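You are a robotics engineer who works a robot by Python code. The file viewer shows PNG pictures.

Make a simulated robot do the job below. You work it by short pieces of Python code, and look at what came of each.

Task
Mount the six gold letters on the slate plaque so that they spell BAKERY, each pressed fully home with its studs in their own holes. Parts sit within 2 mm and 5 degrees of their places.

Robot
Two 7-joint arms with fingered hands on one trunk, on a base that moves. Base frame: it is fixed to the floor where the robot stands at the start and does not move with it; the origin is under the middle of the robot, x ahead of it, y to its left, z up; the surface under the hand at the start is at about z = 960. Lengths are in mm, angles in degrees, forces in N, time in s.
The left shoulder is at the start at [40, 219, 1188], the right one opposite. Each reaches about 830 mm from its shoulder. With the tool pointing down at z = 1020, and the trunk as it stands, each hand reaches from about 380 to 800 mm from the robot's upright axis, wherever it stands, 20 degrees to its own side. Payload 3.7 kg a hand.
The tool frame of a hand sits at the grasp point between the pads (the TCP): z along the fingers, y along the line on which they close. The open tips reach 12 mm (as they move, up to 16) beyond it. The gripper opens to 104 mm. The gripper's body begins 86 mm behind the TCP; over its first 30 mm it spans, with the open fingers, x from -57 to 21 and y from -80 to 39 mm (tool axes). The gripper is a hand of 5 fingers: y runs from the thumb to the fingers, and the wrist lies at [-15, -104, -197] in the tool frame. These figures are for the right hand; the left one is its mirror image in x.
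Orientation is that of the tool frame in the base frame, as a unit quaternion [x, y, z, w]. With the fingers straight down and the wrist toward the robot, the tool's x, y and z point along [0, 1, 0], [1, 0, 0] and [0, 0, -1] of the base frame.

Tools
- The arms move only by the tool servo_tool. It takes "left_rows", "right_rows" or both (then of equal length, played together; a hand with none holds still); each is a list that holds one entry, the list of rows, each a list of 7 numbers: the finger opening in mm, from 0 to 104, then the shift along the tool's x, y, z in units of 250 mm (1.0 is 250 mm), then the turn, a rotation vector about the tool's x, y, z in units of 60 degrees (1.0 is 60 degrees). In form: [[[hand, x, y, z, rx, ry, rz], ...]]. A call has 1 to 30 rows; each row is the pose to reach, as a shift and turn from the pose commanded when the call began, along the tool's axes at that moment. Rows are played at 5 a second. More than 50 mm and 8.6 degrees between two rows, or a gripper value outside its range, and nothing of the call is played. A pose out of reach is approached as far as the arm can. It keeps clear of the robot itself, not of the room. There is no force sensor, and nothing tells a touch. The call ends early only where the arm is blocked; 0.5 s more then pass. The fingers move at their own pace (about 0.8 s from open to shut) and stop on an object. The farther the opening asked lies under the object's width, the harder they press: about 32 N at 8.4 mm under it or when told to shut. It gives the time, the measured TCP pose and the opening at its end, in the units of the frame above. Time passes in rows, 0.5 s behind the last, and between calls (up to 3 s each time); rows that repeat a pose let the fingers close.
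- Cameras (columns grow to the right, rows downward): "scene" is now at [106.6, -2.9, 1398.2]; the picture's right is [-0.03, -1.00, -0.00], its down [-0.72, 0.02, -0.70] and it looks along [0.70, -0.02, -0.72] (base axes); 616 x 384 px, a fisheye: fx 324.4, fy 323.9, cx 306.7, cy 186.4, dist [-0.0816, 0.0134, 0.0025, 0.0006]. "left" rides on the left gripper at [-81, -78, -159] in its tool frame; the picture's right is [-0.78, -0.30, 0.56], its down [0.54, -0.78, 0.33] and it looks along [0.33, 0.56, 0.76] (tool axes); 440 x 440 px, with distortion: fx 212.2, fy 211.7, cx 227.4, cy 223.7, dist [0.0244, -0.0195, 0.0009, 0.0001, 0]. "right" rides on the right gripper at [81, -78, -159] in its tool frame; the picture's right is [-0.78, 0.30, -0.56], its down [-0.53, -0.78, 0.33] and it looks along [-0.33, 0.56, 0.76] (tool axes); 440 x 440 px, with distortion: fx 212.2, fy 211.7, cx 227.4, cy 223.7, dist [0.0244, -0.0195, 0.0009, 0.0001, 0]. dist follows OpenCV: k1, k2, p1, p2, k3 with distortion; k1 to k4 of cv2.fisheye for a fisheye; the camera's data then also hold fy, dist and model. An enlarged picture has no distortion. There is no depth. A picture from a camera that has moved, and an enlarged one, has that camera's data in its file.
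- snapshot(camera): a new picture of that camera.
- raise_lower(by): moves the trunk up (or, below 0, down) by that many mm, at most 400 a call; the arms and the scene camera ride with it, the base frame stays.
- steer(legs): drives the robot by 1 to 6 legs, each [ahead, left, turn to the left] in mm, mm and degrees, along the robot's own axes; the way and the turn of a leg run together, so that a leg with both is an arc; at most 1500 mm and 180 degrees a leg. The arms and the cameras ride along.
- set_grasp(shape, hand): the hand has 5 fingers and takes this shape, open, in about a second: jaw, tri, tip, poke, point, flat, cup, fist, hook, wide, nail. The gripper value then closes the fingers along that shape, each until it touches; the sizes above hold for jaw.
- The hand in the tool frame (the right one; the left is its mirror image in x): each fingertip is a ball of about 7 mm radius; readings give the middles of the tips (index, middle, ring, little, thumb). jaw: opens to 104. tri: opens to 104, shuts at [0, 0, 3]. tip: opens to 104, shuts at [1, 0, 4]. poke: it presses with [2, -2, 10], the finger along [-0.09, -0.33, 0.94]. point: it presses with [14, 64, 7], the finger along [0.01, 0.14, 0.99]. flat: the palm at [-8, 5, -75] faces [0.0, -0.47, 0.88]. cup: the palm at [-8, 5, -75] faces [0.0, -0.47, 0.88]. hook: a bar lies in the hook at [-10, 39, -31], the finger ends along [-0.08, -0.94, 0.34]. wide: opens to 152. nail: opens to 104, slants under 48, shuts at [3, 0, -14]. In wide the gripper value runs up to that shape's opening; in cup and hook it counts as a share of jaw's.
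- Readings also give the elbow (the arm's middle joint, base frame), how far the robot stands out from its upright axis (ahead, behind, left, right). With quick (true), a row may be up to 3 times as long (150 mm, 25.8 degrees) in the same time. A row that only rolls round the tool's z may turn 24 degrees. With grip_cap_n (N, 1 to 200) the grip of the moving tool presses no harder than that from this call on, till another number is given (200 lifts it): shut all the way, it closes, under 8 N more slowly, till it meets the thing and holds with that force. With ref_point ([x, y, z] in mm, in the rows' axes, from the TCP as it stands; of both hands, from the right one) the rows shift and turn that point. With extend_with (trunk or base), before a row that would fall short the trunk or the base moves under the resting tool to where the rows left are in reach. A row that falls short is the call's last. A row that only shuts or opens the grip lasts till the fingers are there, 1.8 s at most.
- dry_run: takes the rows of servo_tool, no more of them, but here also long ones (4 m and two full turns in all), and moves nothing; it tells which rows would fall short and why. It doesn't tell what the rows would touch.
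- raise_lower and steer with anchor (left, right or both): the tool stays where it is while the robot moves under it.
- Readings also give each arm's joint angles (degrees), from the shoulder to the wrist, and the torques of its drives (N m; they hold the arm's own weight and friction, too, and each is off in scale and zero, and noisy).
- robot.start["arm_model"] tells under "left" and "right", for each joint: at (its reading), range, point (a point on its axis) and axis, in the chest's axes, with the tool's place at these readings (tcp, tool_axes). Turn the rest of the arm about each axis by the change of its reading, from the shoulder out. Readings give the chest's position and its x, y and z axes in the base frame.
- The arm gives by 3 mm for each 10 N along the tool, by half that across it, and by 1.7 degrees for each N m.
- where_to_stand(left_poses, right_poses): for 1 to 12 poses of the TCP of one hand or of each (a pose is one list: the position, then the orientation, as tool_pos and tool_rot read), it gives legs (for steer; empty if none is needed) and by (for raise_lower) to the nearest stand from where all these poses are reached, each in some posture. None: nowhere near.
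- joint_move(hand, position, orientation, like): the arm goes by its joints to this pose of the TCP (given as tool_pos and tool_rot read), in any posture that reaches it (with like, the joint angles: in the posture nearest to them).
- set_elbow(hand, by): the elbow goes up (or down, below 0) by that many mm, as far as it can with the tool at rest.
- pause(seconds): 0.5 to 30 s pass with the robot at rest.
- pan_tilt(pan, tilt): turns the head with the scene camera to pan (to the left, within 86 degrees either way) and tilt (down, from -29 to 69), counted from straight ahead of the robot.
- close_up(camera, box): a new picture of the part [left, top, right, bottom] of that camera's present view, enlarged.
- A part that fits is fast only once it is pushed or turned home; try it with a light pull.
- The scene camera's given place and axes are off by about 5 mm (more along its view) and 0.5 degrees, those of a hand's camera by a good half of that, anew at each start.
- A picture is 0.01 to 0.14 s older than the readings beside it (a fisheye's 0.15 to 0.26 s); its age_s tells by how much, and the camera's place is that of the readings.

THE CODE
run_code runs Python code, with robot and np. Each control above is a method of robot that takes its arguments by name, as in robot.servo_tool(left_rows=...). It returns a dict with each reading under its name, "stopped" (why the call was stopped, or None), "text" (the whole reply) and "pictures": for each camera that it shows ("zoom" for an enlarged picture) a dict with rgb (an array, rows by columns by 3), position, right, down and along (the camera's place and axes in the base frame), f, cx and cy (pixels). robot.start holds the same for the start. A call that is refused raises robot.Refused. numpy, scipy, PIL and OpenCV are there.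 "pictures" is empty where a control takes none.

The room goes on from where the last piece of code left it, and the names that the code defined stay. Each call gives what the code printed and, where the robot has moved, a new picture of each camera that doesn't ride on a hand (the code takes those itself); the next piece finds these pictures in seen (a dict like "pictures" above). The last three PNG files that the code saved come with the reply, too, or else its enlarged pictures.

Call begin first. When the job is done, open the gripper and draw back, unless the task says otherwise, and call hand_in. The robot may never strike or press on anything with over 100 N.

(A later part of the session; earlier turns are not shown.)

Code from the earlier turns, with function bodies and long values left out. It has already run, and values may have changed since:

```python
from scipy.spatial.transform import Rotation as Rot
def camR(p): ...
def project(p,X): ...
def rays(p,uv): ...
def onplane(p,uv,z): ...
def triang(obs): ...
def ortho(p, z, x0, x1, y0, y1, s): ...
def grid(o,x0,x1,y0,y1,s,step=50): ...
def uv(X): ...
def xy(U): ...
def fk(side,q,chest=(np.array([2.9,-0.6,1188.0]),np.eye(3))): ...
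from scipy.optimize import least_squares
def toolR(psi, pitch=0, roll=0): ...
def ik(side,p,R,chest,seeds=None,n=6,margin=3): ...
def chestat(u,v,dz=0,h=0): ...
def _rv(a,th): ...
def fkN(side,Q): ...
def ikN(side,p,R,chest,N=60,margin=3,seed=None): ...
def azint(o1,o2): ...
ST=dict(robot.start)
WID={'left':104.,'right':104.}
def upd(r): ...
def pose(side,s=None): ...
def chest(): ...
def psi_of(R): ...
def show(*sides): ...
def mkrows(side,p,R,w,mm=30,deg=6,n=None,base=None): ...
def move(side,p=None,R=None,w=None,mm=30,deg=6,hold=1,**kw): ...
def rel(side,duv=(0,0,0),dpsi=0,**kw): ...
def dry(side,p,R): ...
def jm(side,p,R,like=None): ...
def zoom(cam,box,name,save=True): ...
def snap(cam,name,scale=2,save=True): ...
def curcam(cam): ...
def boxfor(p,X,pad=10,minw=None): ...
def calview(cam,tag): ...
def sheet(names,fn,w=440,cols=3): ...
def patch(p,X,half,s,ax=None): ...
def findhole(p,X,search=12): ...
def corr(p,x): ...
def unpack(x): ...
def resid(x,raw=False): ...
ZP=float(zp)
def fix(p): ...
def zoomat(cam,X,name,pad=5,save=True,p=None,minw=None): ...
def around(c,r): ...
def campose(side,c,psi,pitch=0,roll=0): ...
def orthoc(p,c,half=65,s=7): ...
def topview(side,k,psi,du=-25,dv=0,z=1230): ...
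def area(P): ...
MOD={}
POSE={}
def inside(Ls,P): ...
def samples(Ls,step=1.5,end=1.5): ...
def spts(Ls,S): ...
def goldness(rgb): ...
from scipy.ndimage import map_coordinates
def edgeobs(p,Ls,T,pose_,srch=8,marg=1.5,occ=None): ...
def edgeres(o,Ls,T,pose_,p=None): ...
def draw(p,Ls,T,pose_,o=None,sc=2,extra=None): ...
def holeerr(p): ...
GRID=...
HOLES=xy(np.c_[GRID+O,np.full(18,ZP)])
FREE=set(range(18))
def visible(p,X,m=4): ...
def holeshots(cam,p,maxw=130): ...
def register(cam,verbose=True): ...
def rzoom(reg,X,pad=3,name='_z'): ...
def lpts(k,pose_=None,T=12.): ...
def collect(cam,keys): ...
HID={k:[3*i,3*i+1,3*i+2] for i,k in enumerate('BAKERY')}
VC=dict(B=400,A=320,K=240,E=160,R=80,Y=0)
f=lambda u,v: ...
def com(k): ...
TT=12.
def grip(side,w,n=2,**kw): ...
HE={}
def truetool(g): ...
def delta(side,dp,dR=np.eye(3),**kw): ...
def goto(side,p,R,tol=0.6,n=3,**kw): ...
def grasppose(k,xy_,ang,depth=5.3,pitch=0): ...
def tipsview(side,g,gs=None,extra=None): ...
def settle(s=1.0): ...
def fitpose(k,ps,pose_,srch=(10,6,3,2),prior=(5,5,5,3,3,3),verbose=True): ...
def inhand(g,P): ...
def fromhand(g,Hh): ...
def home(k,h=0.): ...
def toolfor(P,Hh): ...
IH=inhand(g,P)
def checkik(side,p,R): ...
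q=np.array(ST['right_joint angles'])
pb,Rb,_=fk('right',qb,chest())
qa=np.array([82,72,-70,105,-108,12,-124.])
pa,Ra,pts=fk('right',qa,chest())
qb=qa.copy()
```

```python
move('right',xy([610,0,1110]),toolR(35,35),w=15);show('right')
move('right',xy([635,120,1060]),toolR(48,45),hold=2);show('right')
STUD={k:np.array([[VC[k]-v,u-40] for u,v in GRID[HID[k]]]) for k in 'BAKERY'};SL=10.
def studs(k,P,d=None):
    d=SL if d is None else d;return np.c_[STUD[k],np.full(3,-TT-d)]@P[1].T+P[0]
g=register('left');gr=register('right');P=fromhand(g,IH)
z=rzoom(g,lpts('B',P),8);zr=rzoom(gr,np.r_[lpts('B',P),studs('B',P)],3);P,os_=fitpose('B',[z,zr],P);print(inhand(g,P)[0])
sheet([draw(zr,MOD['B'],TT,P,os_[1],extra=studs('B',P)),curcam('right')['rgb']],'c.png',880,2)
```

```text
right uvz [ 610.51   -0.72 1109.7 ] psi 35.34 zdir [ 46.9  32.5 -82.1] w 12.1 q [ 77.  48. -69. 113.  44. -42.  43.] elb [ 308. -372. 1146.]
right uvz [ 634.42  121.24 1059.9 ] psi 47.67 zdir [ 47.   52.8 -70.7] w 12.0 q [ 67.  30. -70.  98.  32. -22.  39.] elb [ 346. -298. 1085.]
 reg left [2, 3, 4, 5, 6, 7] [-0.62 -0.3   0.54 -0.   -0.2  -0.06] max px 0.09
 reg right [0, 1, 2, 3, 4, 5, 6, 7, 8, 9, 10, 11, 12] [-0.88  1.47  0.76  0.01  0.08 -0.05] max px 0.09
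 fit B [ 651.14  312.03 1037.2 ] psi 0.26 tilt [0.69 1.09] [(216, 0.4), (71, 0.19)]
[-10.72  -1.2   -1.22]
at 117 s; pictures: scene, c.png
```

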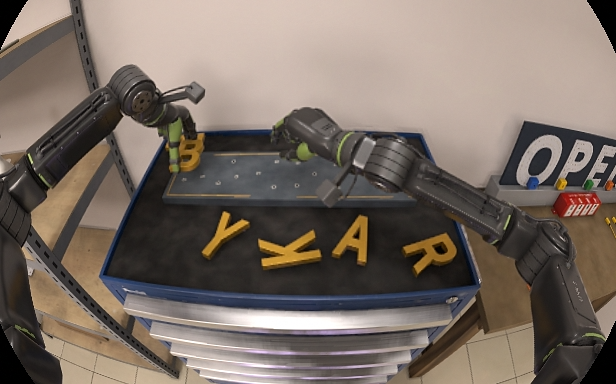

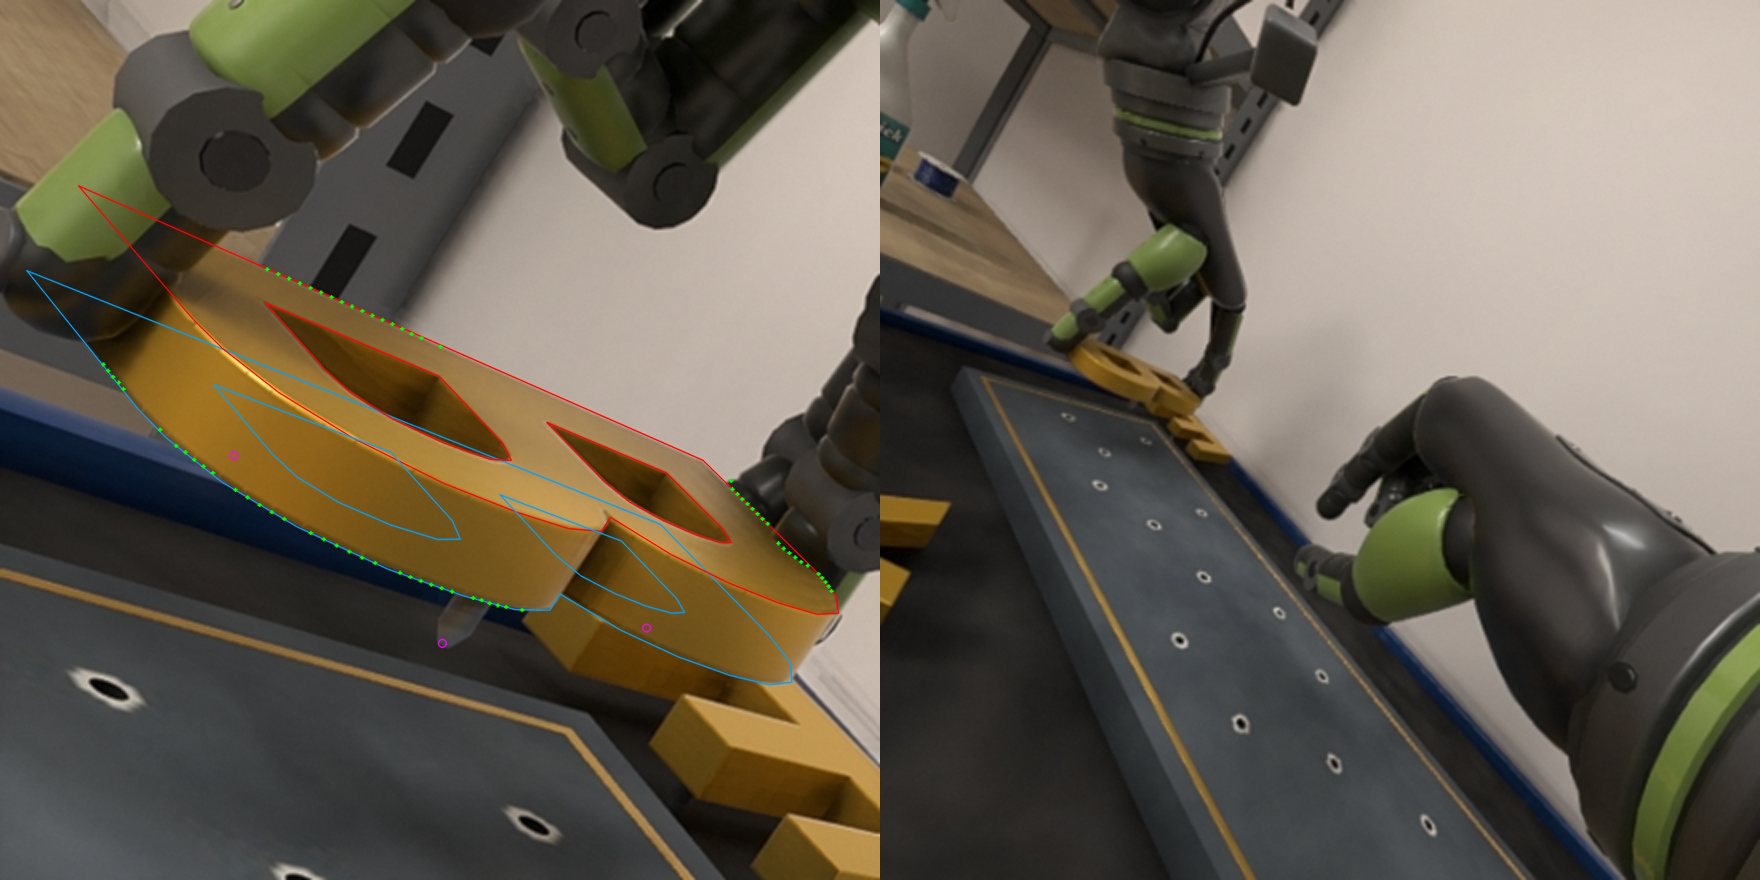

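```python
def edgeobs(p,Ls,T,pose_,srch=8,marg=1.5,occ=None):
    t,R=pose_;S=samples(Ls);P,d,n=spts(Ls,S);c=R.T@(np.array(p['position'])-t)
    front=((c[:2]-P)*n).sum(1)>0
    lev=np.where(front,1.,0.) if c[2]>0 else (np.where(front,0.,1.) if c[2]<-T else np.zeros(len(P)))
    X=np.c_[P,-T*lev];Xo=X+np.c_[n*marg*np.where(front,1,1)[:,None],0*lev];keep=np.ones(len(P),bool)
    for zz in np.linspace(0,-T,14):
        s=(zz-c[2])/(Xo[:,2]-c[2]);keep&=~inside(Ls,(c+(Xo-c)*s[:,None])[:,:2])
    W=X@R.T+t;q=project(p,W);q2=project(p,W+np.c_[d,0*lev]@R.T*0.5);q3=project(p,Xo@R.T+t)
    e=q2-q;e/=np.linalg.norm(e,axis=1)[:,None];m=np.c_[e[:,1],-e[:,0]];m*=np.sign(((q3-q)*m).sum(1))[:,None]
    ks=np.arange(-srch-3,srch+3.01,0.25);pts=q[:,None]+ks[None,:,None]*m[:,None];Hh_,Ww=p['rgb'].shape[:2]
    keep&=(pts.min((1,2))>=0)&(pts[...,0].max(1)<=Ww-1)&(pts[...,1].max(1)<=Hh_-1)
    rgb=np.stack([map_coordinates(p['rgb'][...,ch].astype(np.float32),[pts[...,1],pts[...,0]],order=1) for ch in range(3)],-1)
    g=rgb[...,0]-rgb[...,2];out=[]
    for i in np.where(keep)[0]:
        gi=g[i];ci=gi/(rgb[i,:,0]+15)
        sc=np.minimum(ci[:-24],0.45)-np.maximum(ci[24:],0.1); sc=sc+0.3*(ci[6:-18]-ci[18:-6])-0.004*np.abs(ks[12:-12])
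        j=sc.argmax()+12
        a=rgb[i,max(j-12,0):j-7].mean(0);b=rgb[i,j+8:j+13].mean(0)
        if not(a[0]-a[2]>30 and (a[0]-a[2])/(a[0]+15)>0.33 and a[0]>a[1]*1.04 and (b[0]-b[2])/(b[0]+25)<0.2 and b[1]<b[0]+40 and np.linalg.norm(a-b)>40): continue
        w=rgb[i,j-12:j+13];ab=a-b;f=np.clip((w-b)@ab/(ab@ab),0,1);f2=np.where(f>=0.5)[0]
        if len(f2)==0 or f2[-1]>=24: continue
        jj=f2[-1];x=ks[j-12+jj]+0.25*(f[jj]-0.5)/(f[jj]-f[jj+1])
        out.append((i,*(q[i]+x*m[i]),*m[i]))
    out=np.array(out).reshape(-1,5);I=out[:,0].astype(int)
    return dict(S=S[I],lev=lev[I],q=out[:,1:3],m=out[:,3:5],p=p)
def fitpose(k,ps,pose_,srch=(10,6,3,2),prior=(5,5,5,3,3,3),verbose=True):
    t,R=pose_;t0,R0=pose_;Ls=MOD[k];n=len(ps)
    for sr in srch:
        os_=[edgeobs(p,Ls,TT,(t,R),srch=sr) for p in ps]
        mk=lambda x:(t0+x[:3],Rot.from_rotvec(np.radians(x[3:6])).as_matrix()@R0)
        x0=np.r_[t-t0,Rot.from_matrix(R@R0.T).as_rotvec(degrees=True),np.zeros(n)]
        s=least_squares(lambda x:np.concatenate([edgeres(o,Ls,TT,mk(x))-x[6+i] for i,o in enumerate(os_)]+[x[:6]/np.array(prior),x[6:]/0.3]),x0,loss='cauchy' if sr<4 else 'soft_l1',f_scale=0.6)
        t,R=mk(s.x)
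    if verbose: print(' fit',k,uv(t),'psi %.2f'%psi_of(R),'tilt',np.round(np.degrees(uv(R[:,2])[:2]),2),[(len(o['q']),round(float(np.median(np.abs(edgeres(o,Ls,TT,(t,R))-s.x[6+i]))),2)) for i,o in enumerate(os_) if len(o['q'])],'bias',s.x[6:])
    return (t,R),os_
P1,_=fitpose('B',[z],P);P1,_=fitpose('B',[zr],P);P1,_=fitpose('B',[z,zr],P);IH=inhand(g,P1);print(IH[0])
rel('left',(-30,0,160),mm=20,hold=3)
g=register('left');gr=register('right');P=fromhand(g,IH)
z=rzoom(g,lpts('B',P),8);zr=rzoom(gr,np.r_[lpts('B',P),studs('B',P)],3);P,os_=fitpose('B',[z,zr],P);print(inhand(g,P)[0])
sheet([draw(zr,MOD['B'],TT,P,os_[1],extra=np.r_[studs('B',P),studs('B',P,0)]),zr['rgb']],'c.png',880,2)
```

```text
fit B [ 650.87  311.83 1037.66] psi 0.21 tilt [0.41 1.04] [(175, 0.18)] bias [0.53]
 fit B [ 651.16  311.5  1037.26] psi -0.11 tilt [0.78 1.2 ] [(106, 0.17)] bias [-0.01]
 fit B [ 651.07  311.96 1037.21] psi 0.24 tilt [0.48 0.84] [(174, 0.22), (103, 0.38)] bias [0.32 1.06]
[-10.79  -1.27  -1.23]
 reg left [0, 1, 2, 3, 4, 5, 6, 7, 8, 9] [-0.25 -0.18 -0.47 -0.06 -0.14 -0.  ] max px 0.15
 reg right [0, 1, 2, 3, 4, 5, 6, 7, 8, 9, 10, 11, 12] [-0.76  1.72  0.24  0.01  0.05 -0.09] max px 0.12
 fit B [ 620.94  311.47 1197.14] psi -0.26 tilt [0.78 0.97] [(178, 0.24), (98, 0.42)] bias [ 0.17 -0.47]
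[-10.76  -1.4   -1.24]
at 119 s; pictures: scene, c.png
```

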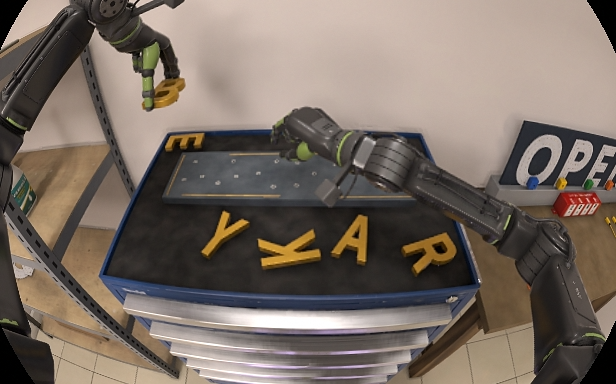

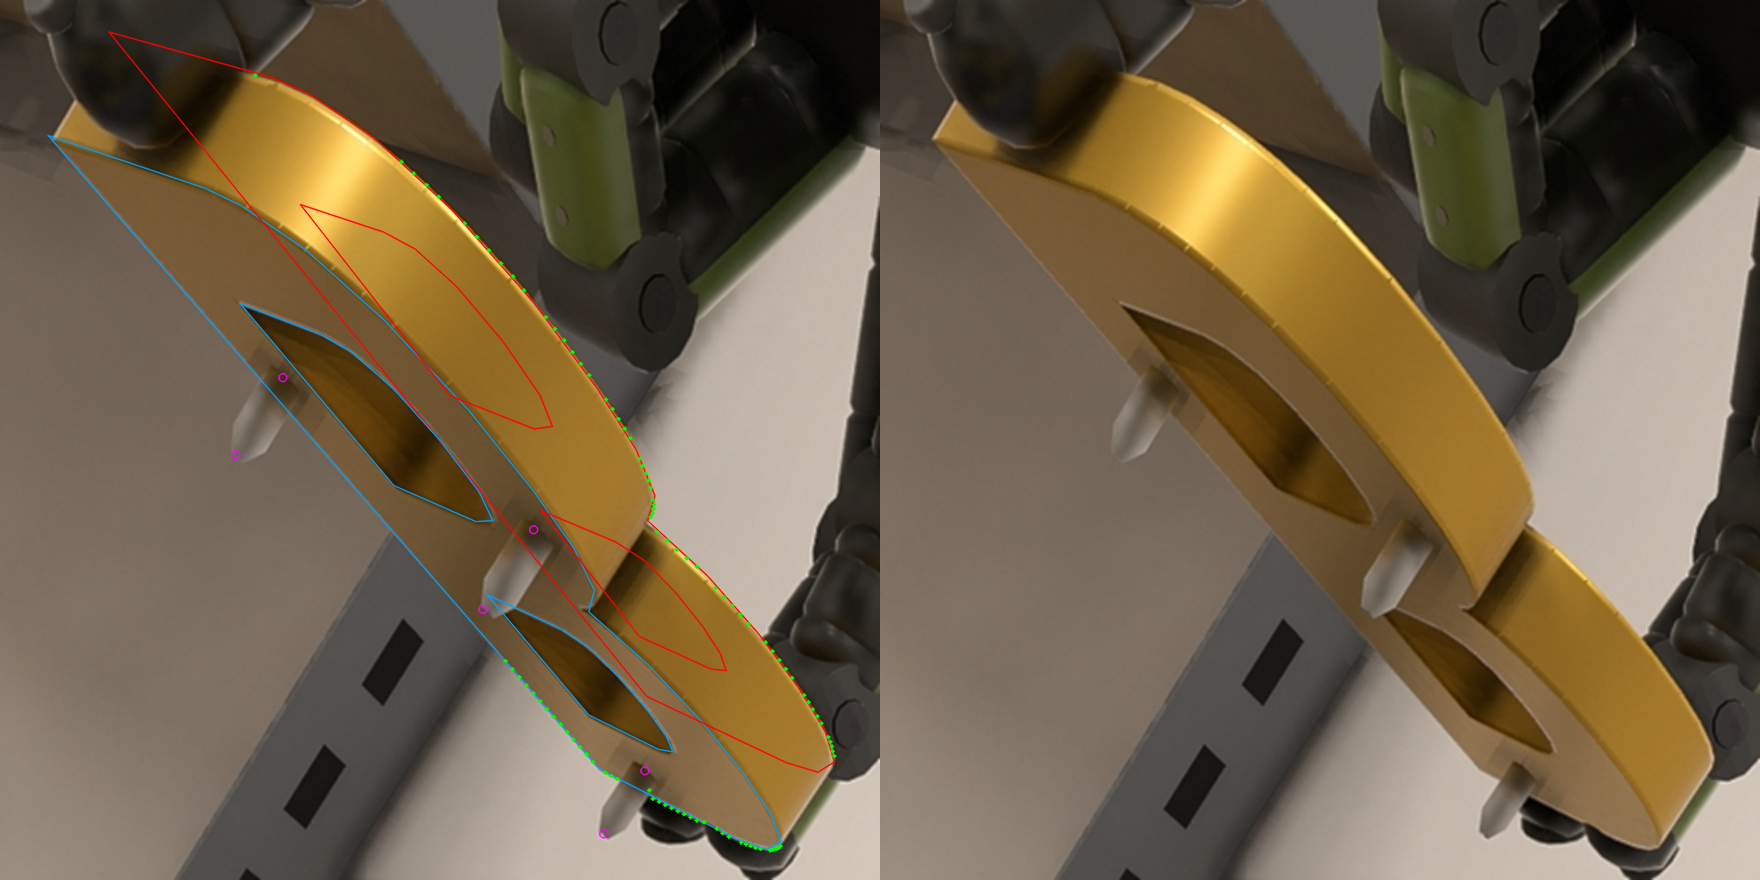

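```python
LAST={}
def measure(k,side,others=(),verbose=False):
    global IH
    g=register(side,verbose);P=fromhand(g,IH);ps=[rzoom(g,lpts(k,P),6)];gs=[g]
    for c in others:
        go=register(c,verbose);gs.append(go);ps.append(rzoom(go,np.r_[lpts(k,P),studs(k,P),HOLES[HID[k]]] if P[0][2]<1020 else np.r_[lpts(k,P),studs(k,P)],3))
    P,os_=fitpose(k,ps,P,verbose=verbose);IH=inhand(g,P);LAST.update(k=k,ps=ps,os=os_,P=P,g=g,gs=gs)
    e=uv(studs(k,P)-HOLES[HID[k]])
    print(' %s tip-hole'%k,np.round(e,2).tolist(),'psi %.2f'%psi_of(P[1]),'tilt',np.round(np.degrees(uv(P[1][:,2])[:2]),2),'ih',IH[0],[len(o['q']) for o in os_],'holes',[len({i for _,i,_ in a['obs']}) for a in gs])
    return P
def lastsheet(w=700,fn='c.png'):
    k=LAST['k'];P=LAST['P'];ims=[draw(p,MOD[k],TT,P,o,extra=studs(k,P)) for p,o in zip(LAST['ps'],LAST['os'])]
    if len(ims)>1: ims.append(LAST['ps'][1]['rgb'])
    sheet(ims,fn,w,len(ims) if len(ims)<4 else 2)
def correct(k,side,P,Pt,gain=1.,**kw):
    dR=Rot.from_rotvec(gain*Rot.from_matrix(Pt[1]@P[1].T).as_rotvec()).as_matrix();t,R=truetool(LAST['g'])
    tn=P[0]+gain*(Pt[0]-P[0])+dR@(t-P[0]);kw.setdefault('hold',3);return delta(side,tn-t,dR,**kw)
def align(k,side,h,others=(),tol=0.35,n=5,P=None):
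    for i in range(n+1):
        if P is None or i: P=measure(k,side,others)
        e=studs(k,P)-studs(k,home(k,h))
        if (np.linalg.norm(e[:,:2],axis=1).max()<tol and np.abs(e[:,2]).max()<1.0 and np.ptp(e[:,2])<0.8) or i==n: return P
        correct(k,side,P,home(k,h),mm=10)
IH=inhand(g,P);LAST['g']=g
correct('B','left',P,home('B',25),mm=20)
P=measure('B','left',['right']);correct('B','left',P,home('B',13),mm=6)
P=align('B','left',13,['right']);lastsheet(650)
```

```text
B tip-hole [[-0.65, -0.3, 15.33], [-0.64, -0.26, 15.27], [-0.67, -0.27, 15.27]] psi -0.03 tilt [-0.06 -0.01] ih [-10.55  -1.24  -0.97] [186, 124] holes [6, 13]
 B tip-hole [[0.38, 0.14, 3.26], [0.38, 0.14, 3.17], [0.38, 0.14, 3.2]] psi 0.00 tilt [-0.08  0.03] ih [-10.59  -1.29  -1.06] [165, 111] holes [5, 10]
 B tip-hole [[0.37, 0.19, 3.3], [0.37, 0.18, 3.22], [0.37, 0.18, 3.28]] psi 0.01 tilt [-0.07  0.07] ih [-10.6   -1.29  -1.09] [163, 114] holes [5, 10]
 B tip-hole [[-0.44, -1.0, 2.72], [-0.44, -1.0, 2.64], [-0.44, -1.0, 2.7]] psi -0.00 tilt [-0.07  0.07] ih [-10.63  -1.31  -1.16] [157, 122] holes [5, 10]
 B tip-hole [[-0.69, -0.26, 2.76], [-0.69, -0.27, 3.29], [-0.69, -0.27, 3.3]] psi 0.01 tilt [0.53 0.14] ih [-10.62  -1.32  -1.16] [158, 120] holes [5, 10]
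 B tip-hole [[0.46, 0.44, 3.22], [0.47, 0.48, 2.98], [0.44, 0.48, 2.88]] psi -0.05 tilt [-0.27 -0.21] ih [-10.68  -1.3   -1.19] [181, 115] holes [5, 10]
 B tip-hole [[0.37, 0.47, 3.17], [0.38, 0.52, 2.94], [0.35, 0.51, 2.86]] psi -0.05 tilt [-0.25 -0.18] ih [-10.7   -1.31  -1.21] [185, 118] holes [5, 10]
at 128 s; pictures: scene, c.png
```

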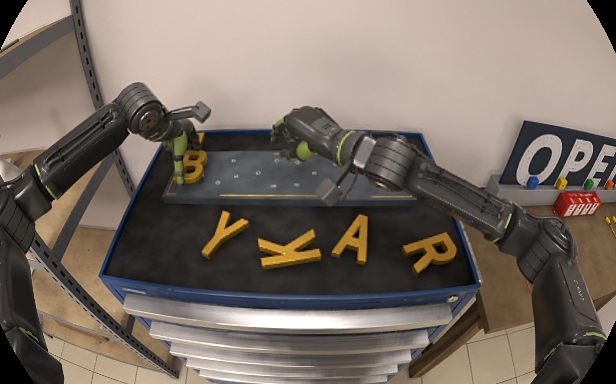

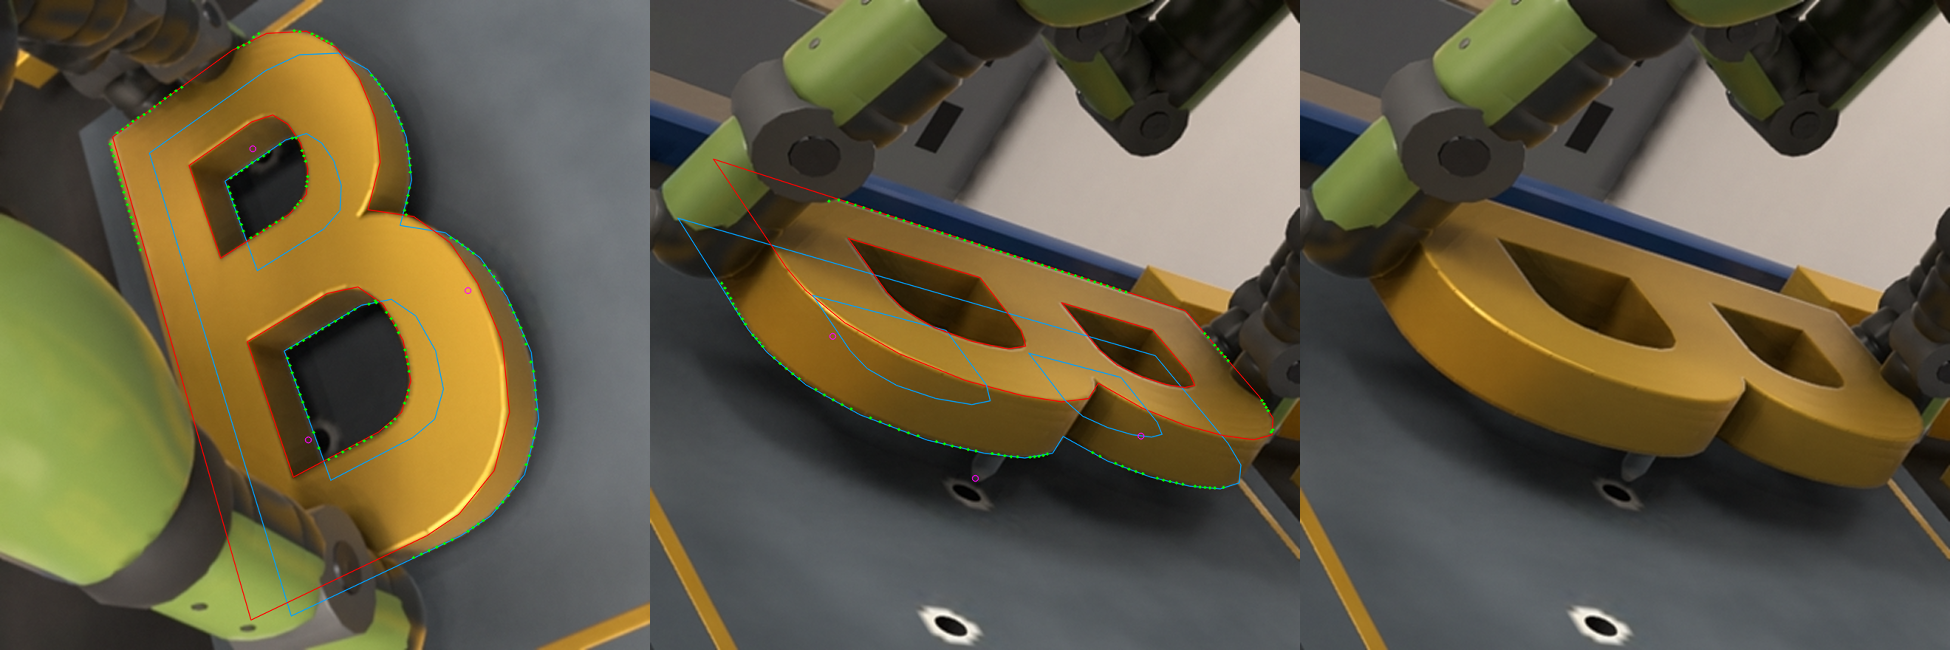

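```python
rel('left',(0,0,-6),mm=1.5,hold=3);P=measure('B','left',['right']);lastsheet(650);print(ST['left_joint torques'])
```

```text
B tip-hole [[0.31, -0.19, -3.76], [0.26, -0.45, -3.84], [0.44, -0.41, -3.93]] psi 0.25 tilt [-0.1  -0.16] ih [-10.66  -1.28  -1.1 ] [199, 128] holes [5, 10]
[12.43, 0.51, 5.83, -0.01, -0.42, 0.35, -0.05]
at 130 s; pictures: scene, c.png
```

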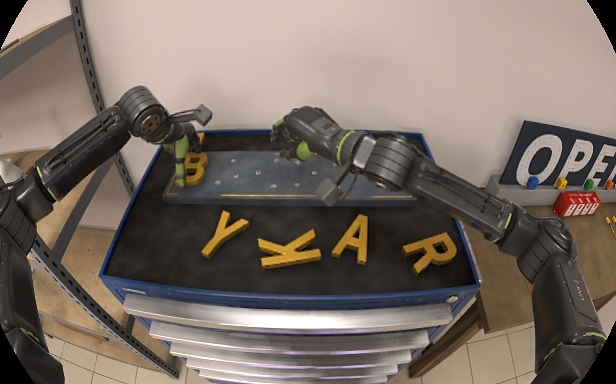

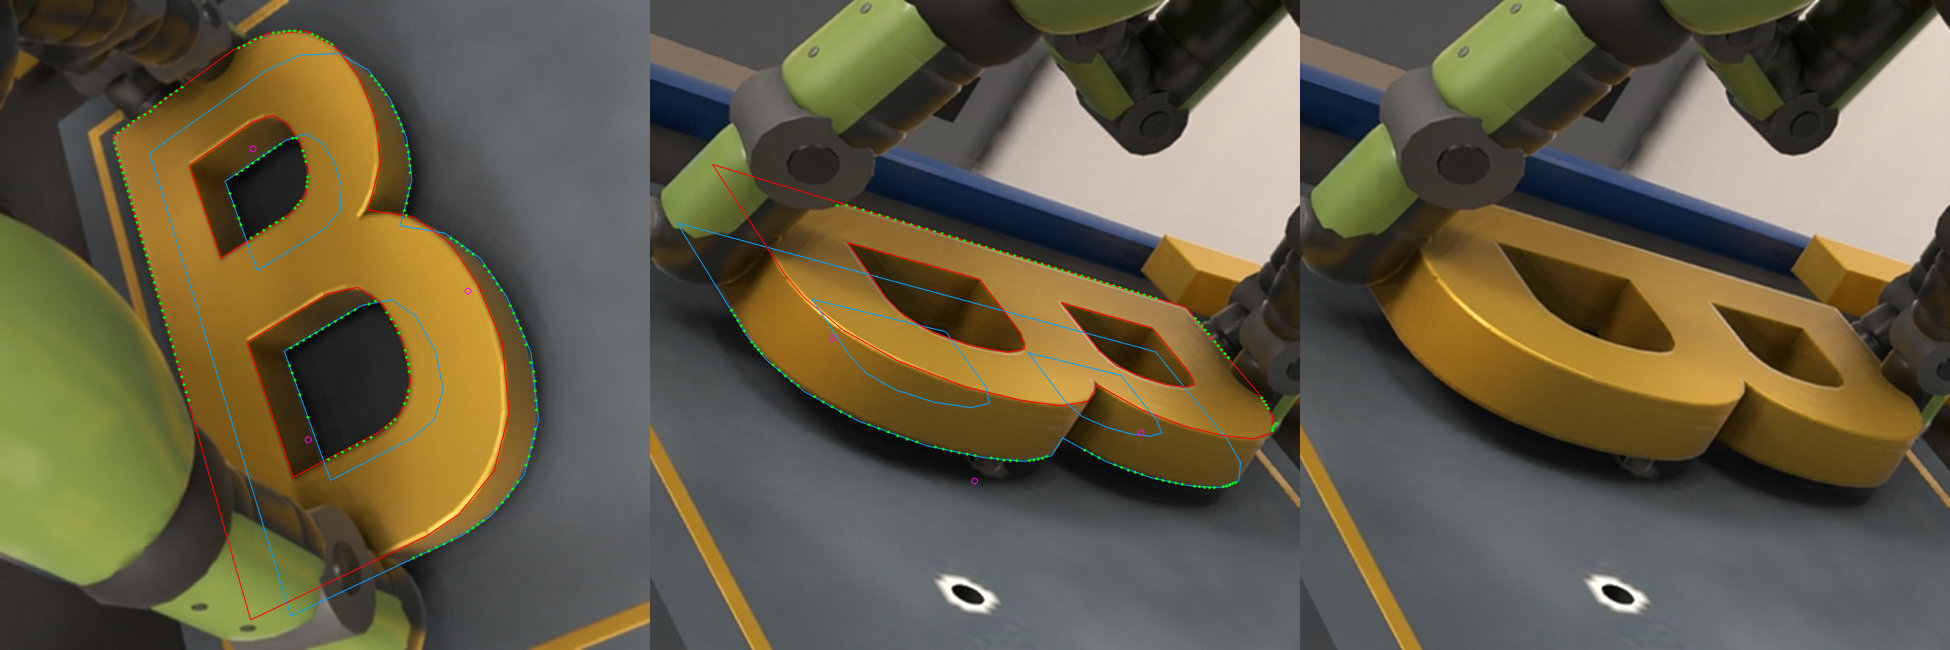

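```python
for i in range(2):
    rel('left',(0,0,-3.5),mm=1.2,hold=3);P=measure('B','left',['right']);print(ST['left_joint torques'],uv(ST['left_tool_pos']))
lastsheet(650)
```

```text
B tip-hole [[0.48, -0.01, -6.07], [0.46, -0.14, -6.17], [0.55, -0.12, -6.22]] psi 0.13 tilt [-0.11 -0.09] ih [-10.61  -1.28  -1.03] [181, 133] holes [5, 10]
[12.33, -0.4, 5.81, 0.14, -0.53, 0.35, 0.02] [655.41 319.65 993.7 ]
 B tip-hole [[0.53, -0.16, -7.39], [0.49, -0.4, -7.86], [0.65, -0.36, -8.09]] psi 0.23 tilt [-0.52 -0.46] ih [-10.42  -1.74  -0.96] [138, 127] holes [5, 10]
[10.29, 0.0, 4.76, -0.11, -0.31, 0.19, 0.07] [655.4  320.06 993.1 ]
at 132 s; pictures: scene, c.png
```

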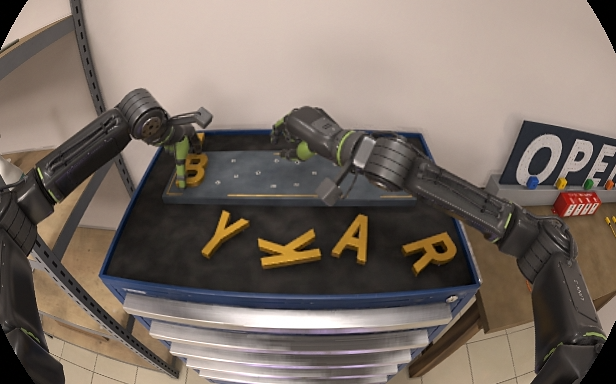

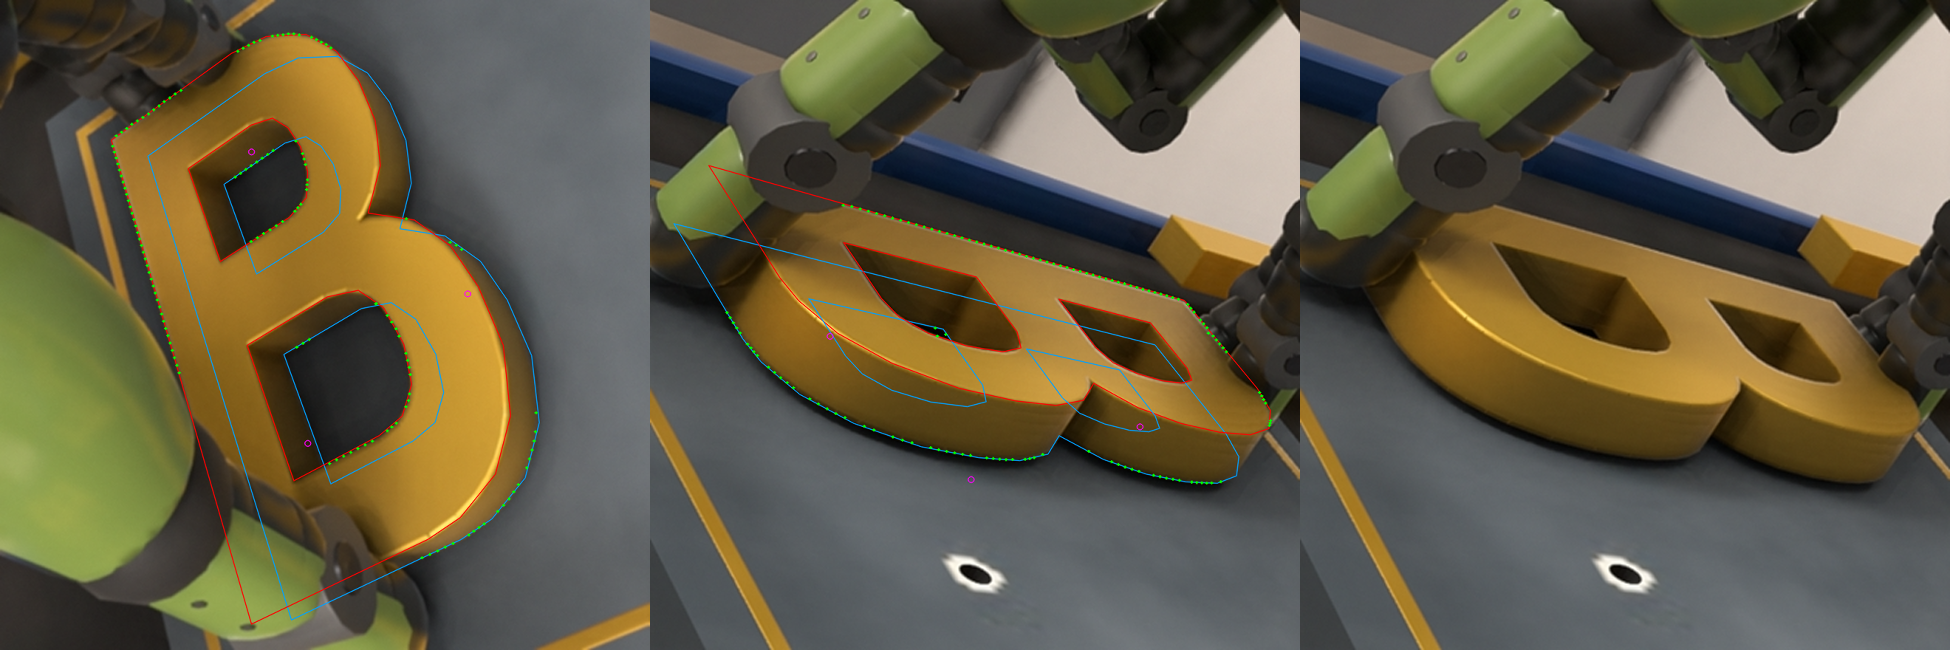

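```python
for i in range(2):
    rel('left',(0,0,-3),mm=1.2,hold=3);P=measure('B','left',['right']);print(ST['left_joint torques'],uv(ST['left_tool_pos']),ST['left_fingertips'])
lastsheet(650)
```

```text
B tip-hole [[0.51, -0.23, -7.6], [0.48, -0.43, -8.62], [0.62, -0.4, -8.72]] psi 0.19 tilt [-1.04 -0.42] ih [-10.48  -1.76  -1.08] [131, 91] holes [5, 10]
[8.97, 0.45, 3.82, -0.39, -0.14, -0.06, 0.03] [654.57 320.46 991.5 ] [[-8.2, 50.1, 4.8], [8.5, 51.6, 4.2], [25.7, -4.3, -65.9], [37.4, -4.8, -70.4], [0.2, -54.2, 3.3]]
 B tip-hole [[0.8, -0.35, -7.94], [0.84, -0.16, -9.2], [0.73, -0.19, -9.46]] psi -0.18 tilt [-1.32 -0.7 ] ih [-10.75  -1.97  -1.07] [134, 100] holes [5, 10]
[7.86, -0.37, 3.46, -1.04, -0.15, 0.03, 0.0] [654.88 320.85 991.  ] [[-9.4, 50.4, 5.1], [8.5, 51.6, 4.2], [25.7, -4.3, -65.9], [37.4, -4.8, -70.4], [0.2, -54.2, 3.3]]
at 135 s; pictures: scene, c.png
```

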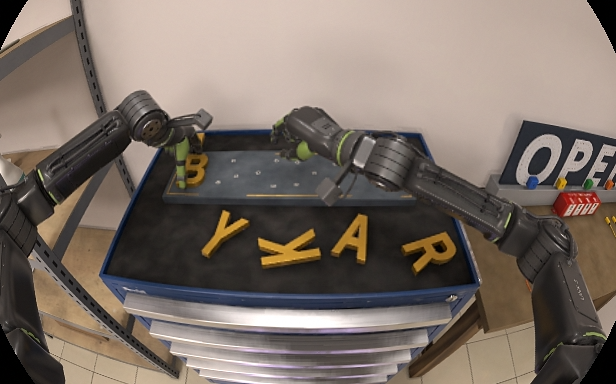

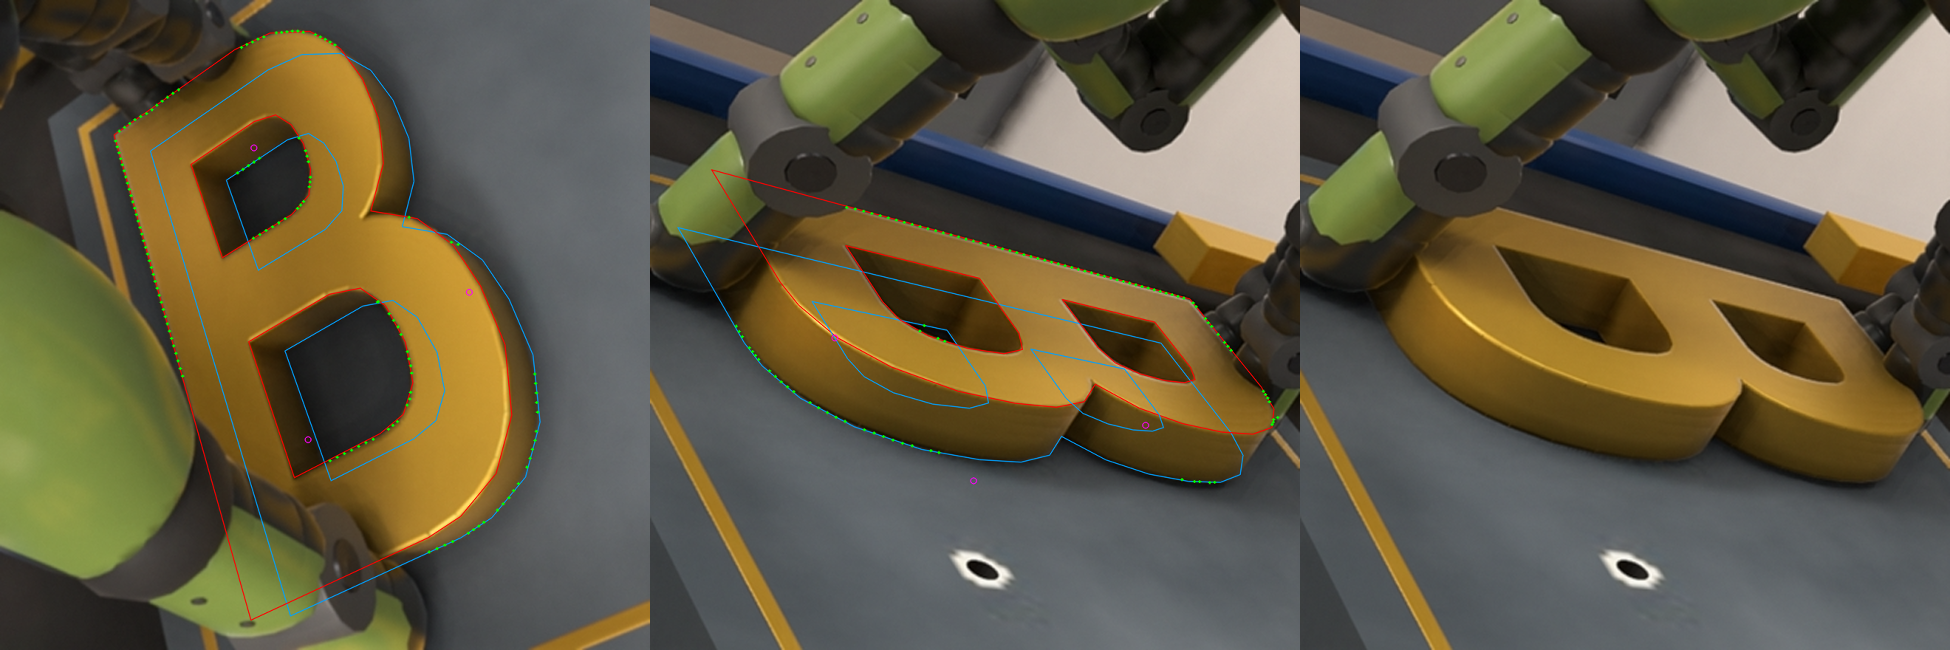

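```python
rel('left',(0,0,6.5),mm=2,hold=1);grip('left',104,4);rel('left',(0,0,15),mm=4);rel('left',(0,0,35),mm=12)
for i in HID['B']: FREE.discard(i)
POSE['B']=LAST['P']
def look(k,cams,verbose=False):
    P=POSE[k];gs=[register(c,verbose) for c in cams];ps=[rzoom(g,lpts(k,P),4) for g in gs]
    P,os_=fitpose(k,ps,P,verbose=verbose);POSE[k]=P;LAST.update(k=k,ps=ps,os=os_,P=P,gs=gs,g=gs[0])
    e=uv(studs(k,P,0)-HOLES[HID[k]]);print(' %s gap at studs'%k,np.round(e[:,2],2),'xy',np.round(e[:,:2].mean(0),2),'psi %.2f'%psi_of(P[1]),[len(o['q']) for o in os_]);return P
upd(robot.set_grasp(shape='poke',hand='left'));print(ST['left_width'],ST['left_fingertips'])
look('B',['left','right','scene']);lastsheet(600)
```

```text
0.0 [[-2.4, 3.9, 3.9], [8.6, -4.4, -44.6], [24.7, -7.4, -49.7], [38.7, -8.8, -56.0], [-11.1, 1.2, -38.8]]
 B gap at studs [ 0.21  0.13 -0.08] xy [-0.47 -0.02] psi 0.01 [170, 151, 168]
at 142 s; pictures: scene, c.png
```

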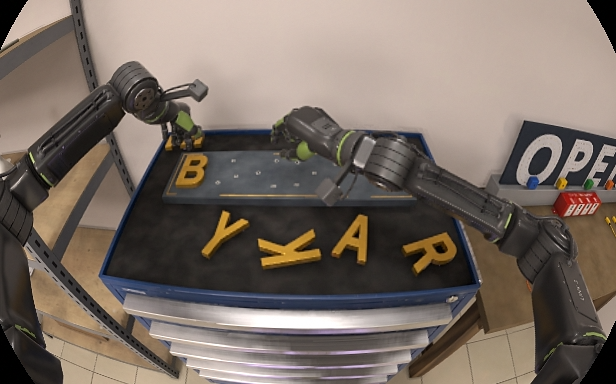

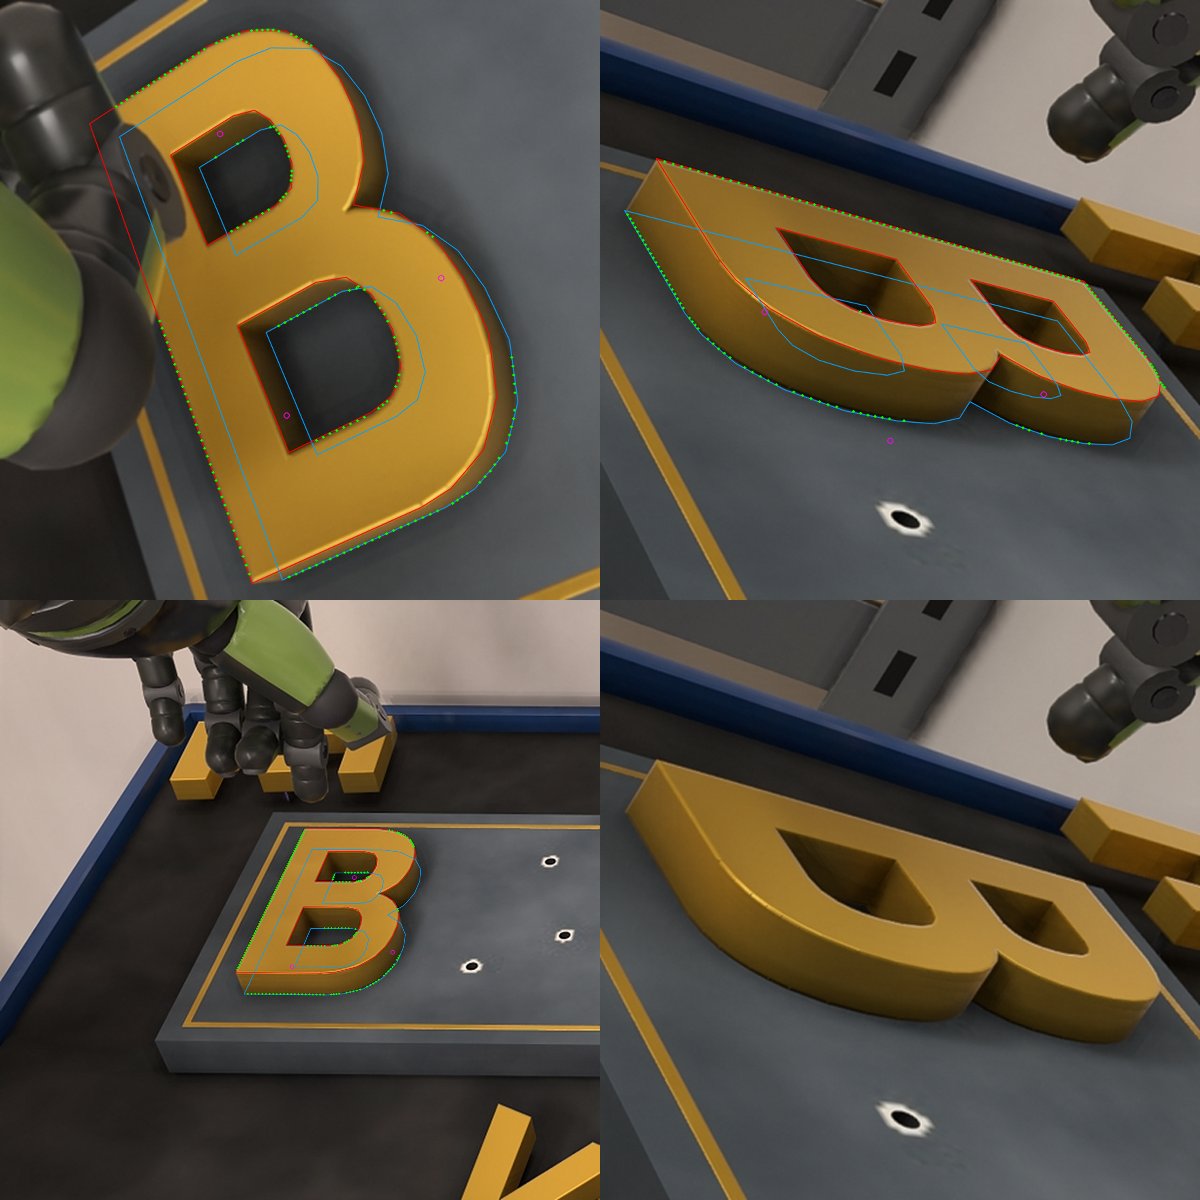

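```python
def force(side,tq0):
    q=np.array([ST[side+'_joint angles']]);t,Rt,Pp,A=fkN(side,q);J=np.cross(A[0],t[0]-Pp[0])/1000
    f=np.linalg.lstsq(J[:4],-(np.array(ST[side+'_joint torques'])-tq0)[:4],rcond=None)[0];return f
def press(k,side,pts=None,over=8,psi=0,obs=None):
    WID[side]=0.;Hm=home(k);R=toolR(psi);tip=np.array(ST[side+'_fingertips'][0])*[1,1,0]+[0,0,10.9]
    pts=STUD[k] if pts is None else pts
    for n,xy_ in enumerate(pts):
        c=Hm[0]+Hm[1]@np.r_[xy_,0];tp=c-R@tip
        if n==0:
            move(side,tp+[0,0,14],R,mm=15,hold=2)
        else:
            t,Rt=truetool(register(side,False));delta(side,tp+[0,0,14]-t,mm=12,hold=2)
        t,Rt=truetool(register(side,False));e=tp-t
        delta(side,e+[0,0,3],R@Rt.T,mm=4,hold=1);tq=np.array(ST[side+'_joint torques'])
        delta(side,np.array([0,0,-3.-over]),mm=2,hold=3);t,Rt=truetool(register(side,False))
        print('  press',xy_,'tip off',uv(t+Rt@tip-c),'F',force(side,tq),ST[side+'_fingertips'][0])
        if obs: zz=rzoom(obs,np.r_[lpts(k),lpts(k)+[0,0,25]],4);PR.append(zz['rgb'])
        delta(side,np.array([0,0,over+12.]),mm=5,hold=0)
PR=[];press('B','left',obs=register('right',False));rel('left',(0,0,30));look('B',['left','right','scene']);sheet(PR+[LAST['ps'][1]['rgb']],'c.png',500,4)
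```

```text
press [-10.  40.] tip off [ 1.72 -0.03 -0.32] F [-2.16  1.76  8.83] [-2.0, -1.9, 2.3]
  press [-20. -20.] tip off [ 1.7  -0.48  0.17] F [3.5  2.09 8.59] [-2.5, -1.0, 2.7]
  press [ 20. -10.] tip off [ 1.21  0.04 -0.47] F [ 3.39 -0.24  7.75] [-3.5, -2.5, 0.9]
 B gap at studs [0.43 0.4  0.24] xy [-0.01 -0.07] psi 0.11 [127, 147, 165]
at 160 s; pictures: scene, c.png
```

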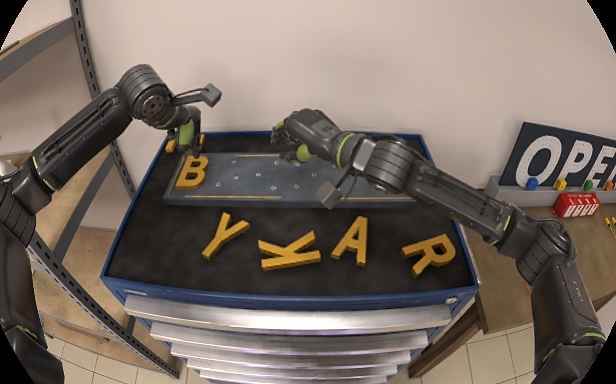

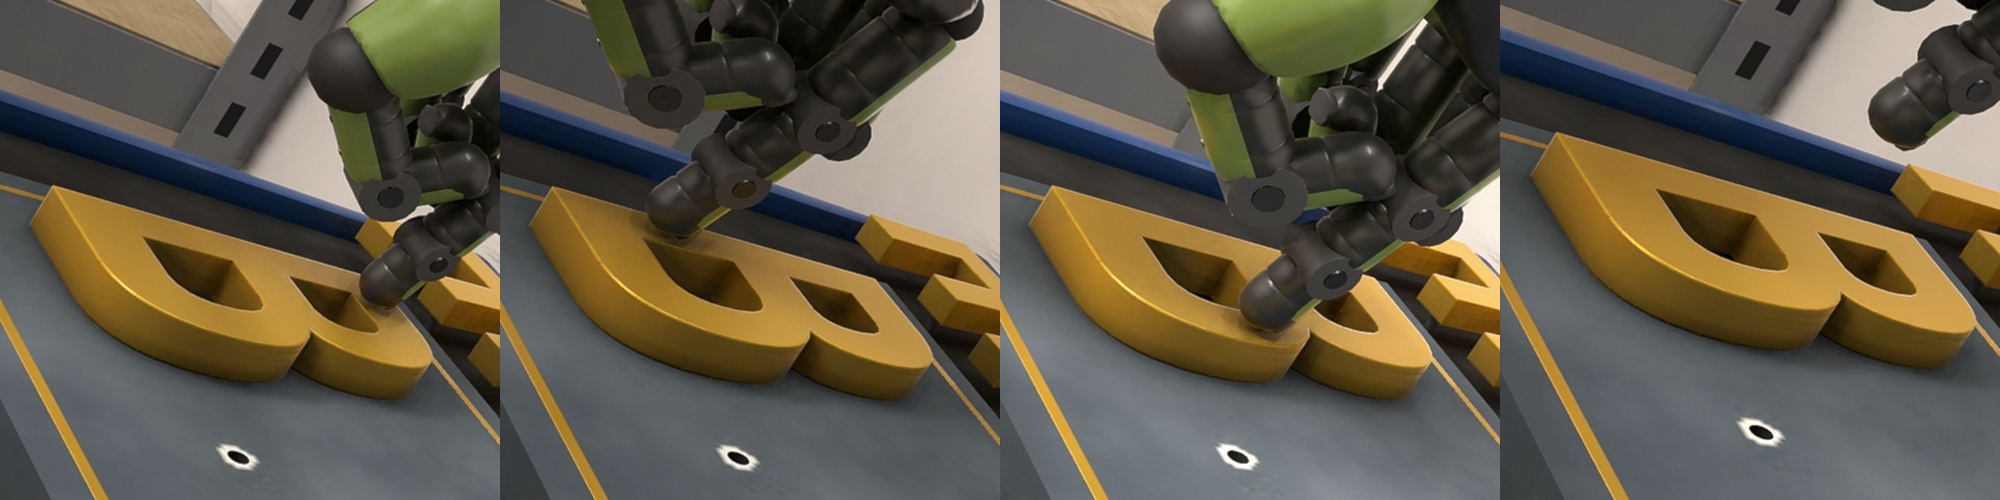

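```python
def gapfit(k,cams,ps=None):
    # xy and yaw are fixed by the holes; fit height and tilts only
    Hm=home(k)
    if ps is None: ps=[rzoom(register(c,False),lpts(k,Hm),4) for c in cams]
    out=[]
    for p in ps:
        x=np.zeros(4);mk=lambda x:(Hm[0]+[0,0,x[0]],Rot.from_rotvec(np.radians(xy([x[1],x[2],0]))).as_matrix()@Hm[1])
        for sr in (8,3,2):
            o=edgeobs(p,MOD[k],TT,mk(x),srch=sr)
            x=least_squares(lambda x:np.r_[edgeres(o,MOD[k],TT,mk(x))-x[3],x[3]/0.3,x[1:3]/2],x,loss='cauchy' if sr<4 else 'soft_l1',f_scale=0.6).x
        out.append(np.round(studs(k,mk(x),0)[:,2]-ZP,2).tolist())
    print(' gap',k,dict(zip(cams,out)));return ps
def press(k,side,pts=None,over=13,psi=0,pitch=15,obs=None):
    WID[side]=0.;Hm=home(k);R=toolR(psi,pitch);ball=np.array([-2.4 if side=='left' else 2.4,3.,3.9])
    pts=STUD[k] if pts is None else pts
    for n,xy_ in enumerate(pts):
        c=Hm[0]+Hm[1]@np.r_[xy_,7];tp=c-R@ball
        if n==0: move(side,tp+[0,0,16],R,mm=15,hold=2)
        else:
            t,Rt=truetool(register(side,False));delta(side,tp+[0,0,14]-t,mm=12,hold=2)
        t,Rt=truetool(register(side,False));e=tp-t
        delta(side,e+[0,0,3],R@Rt.T,mm=4,hold=1);tq=np.array(ST[side+'_joint torques'])
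        delta(side,np.array([0,0,-3.-over]),mm=2,hold=3);t,Rt=truetool(register(side,False))
        print('  press',xy_,'tip off',uv(t+Rt@np.array(ST[side+'_fingertips'][0])-c),'F',force(side,tq),ST[side+'_fingertips'][0])
        if obs: zz=rzoom(obs,np.r_[lpts(k,Hm),lpts(k,Hm)+[0,0,25]],4);PR.append(zz['rgb'])
        delta(side,np.array([0,0,over+12.]),mm=5,hold=0)
p1=gapfit('B',['right','scene'])
PR=[];press('B','left',[(-3,2)],obs=register('right',False));rel('left',(0,0,30),hold=2);p2=gapfit('B',['right','scene'])
sheet(PR+[p1[0]['rgb'],p2[0]['rgb']],'c.png',660,3)
```

```text
gap B {'right': [0.41, 0.31, 0.15], 'scene': [0.61, 0.52, 0.43]}
  press (-3, 2) tip off [-2.09  0.75 -0.02] F [-2.97  2.15 13.33] [-1.1, -0.1, 3.0]
 gap B {'right': [0.38, 0.28, 0.05], 'scene': [0.36, 0.24, 0.19]}
at 167 s; pictures: scene, c.png
```

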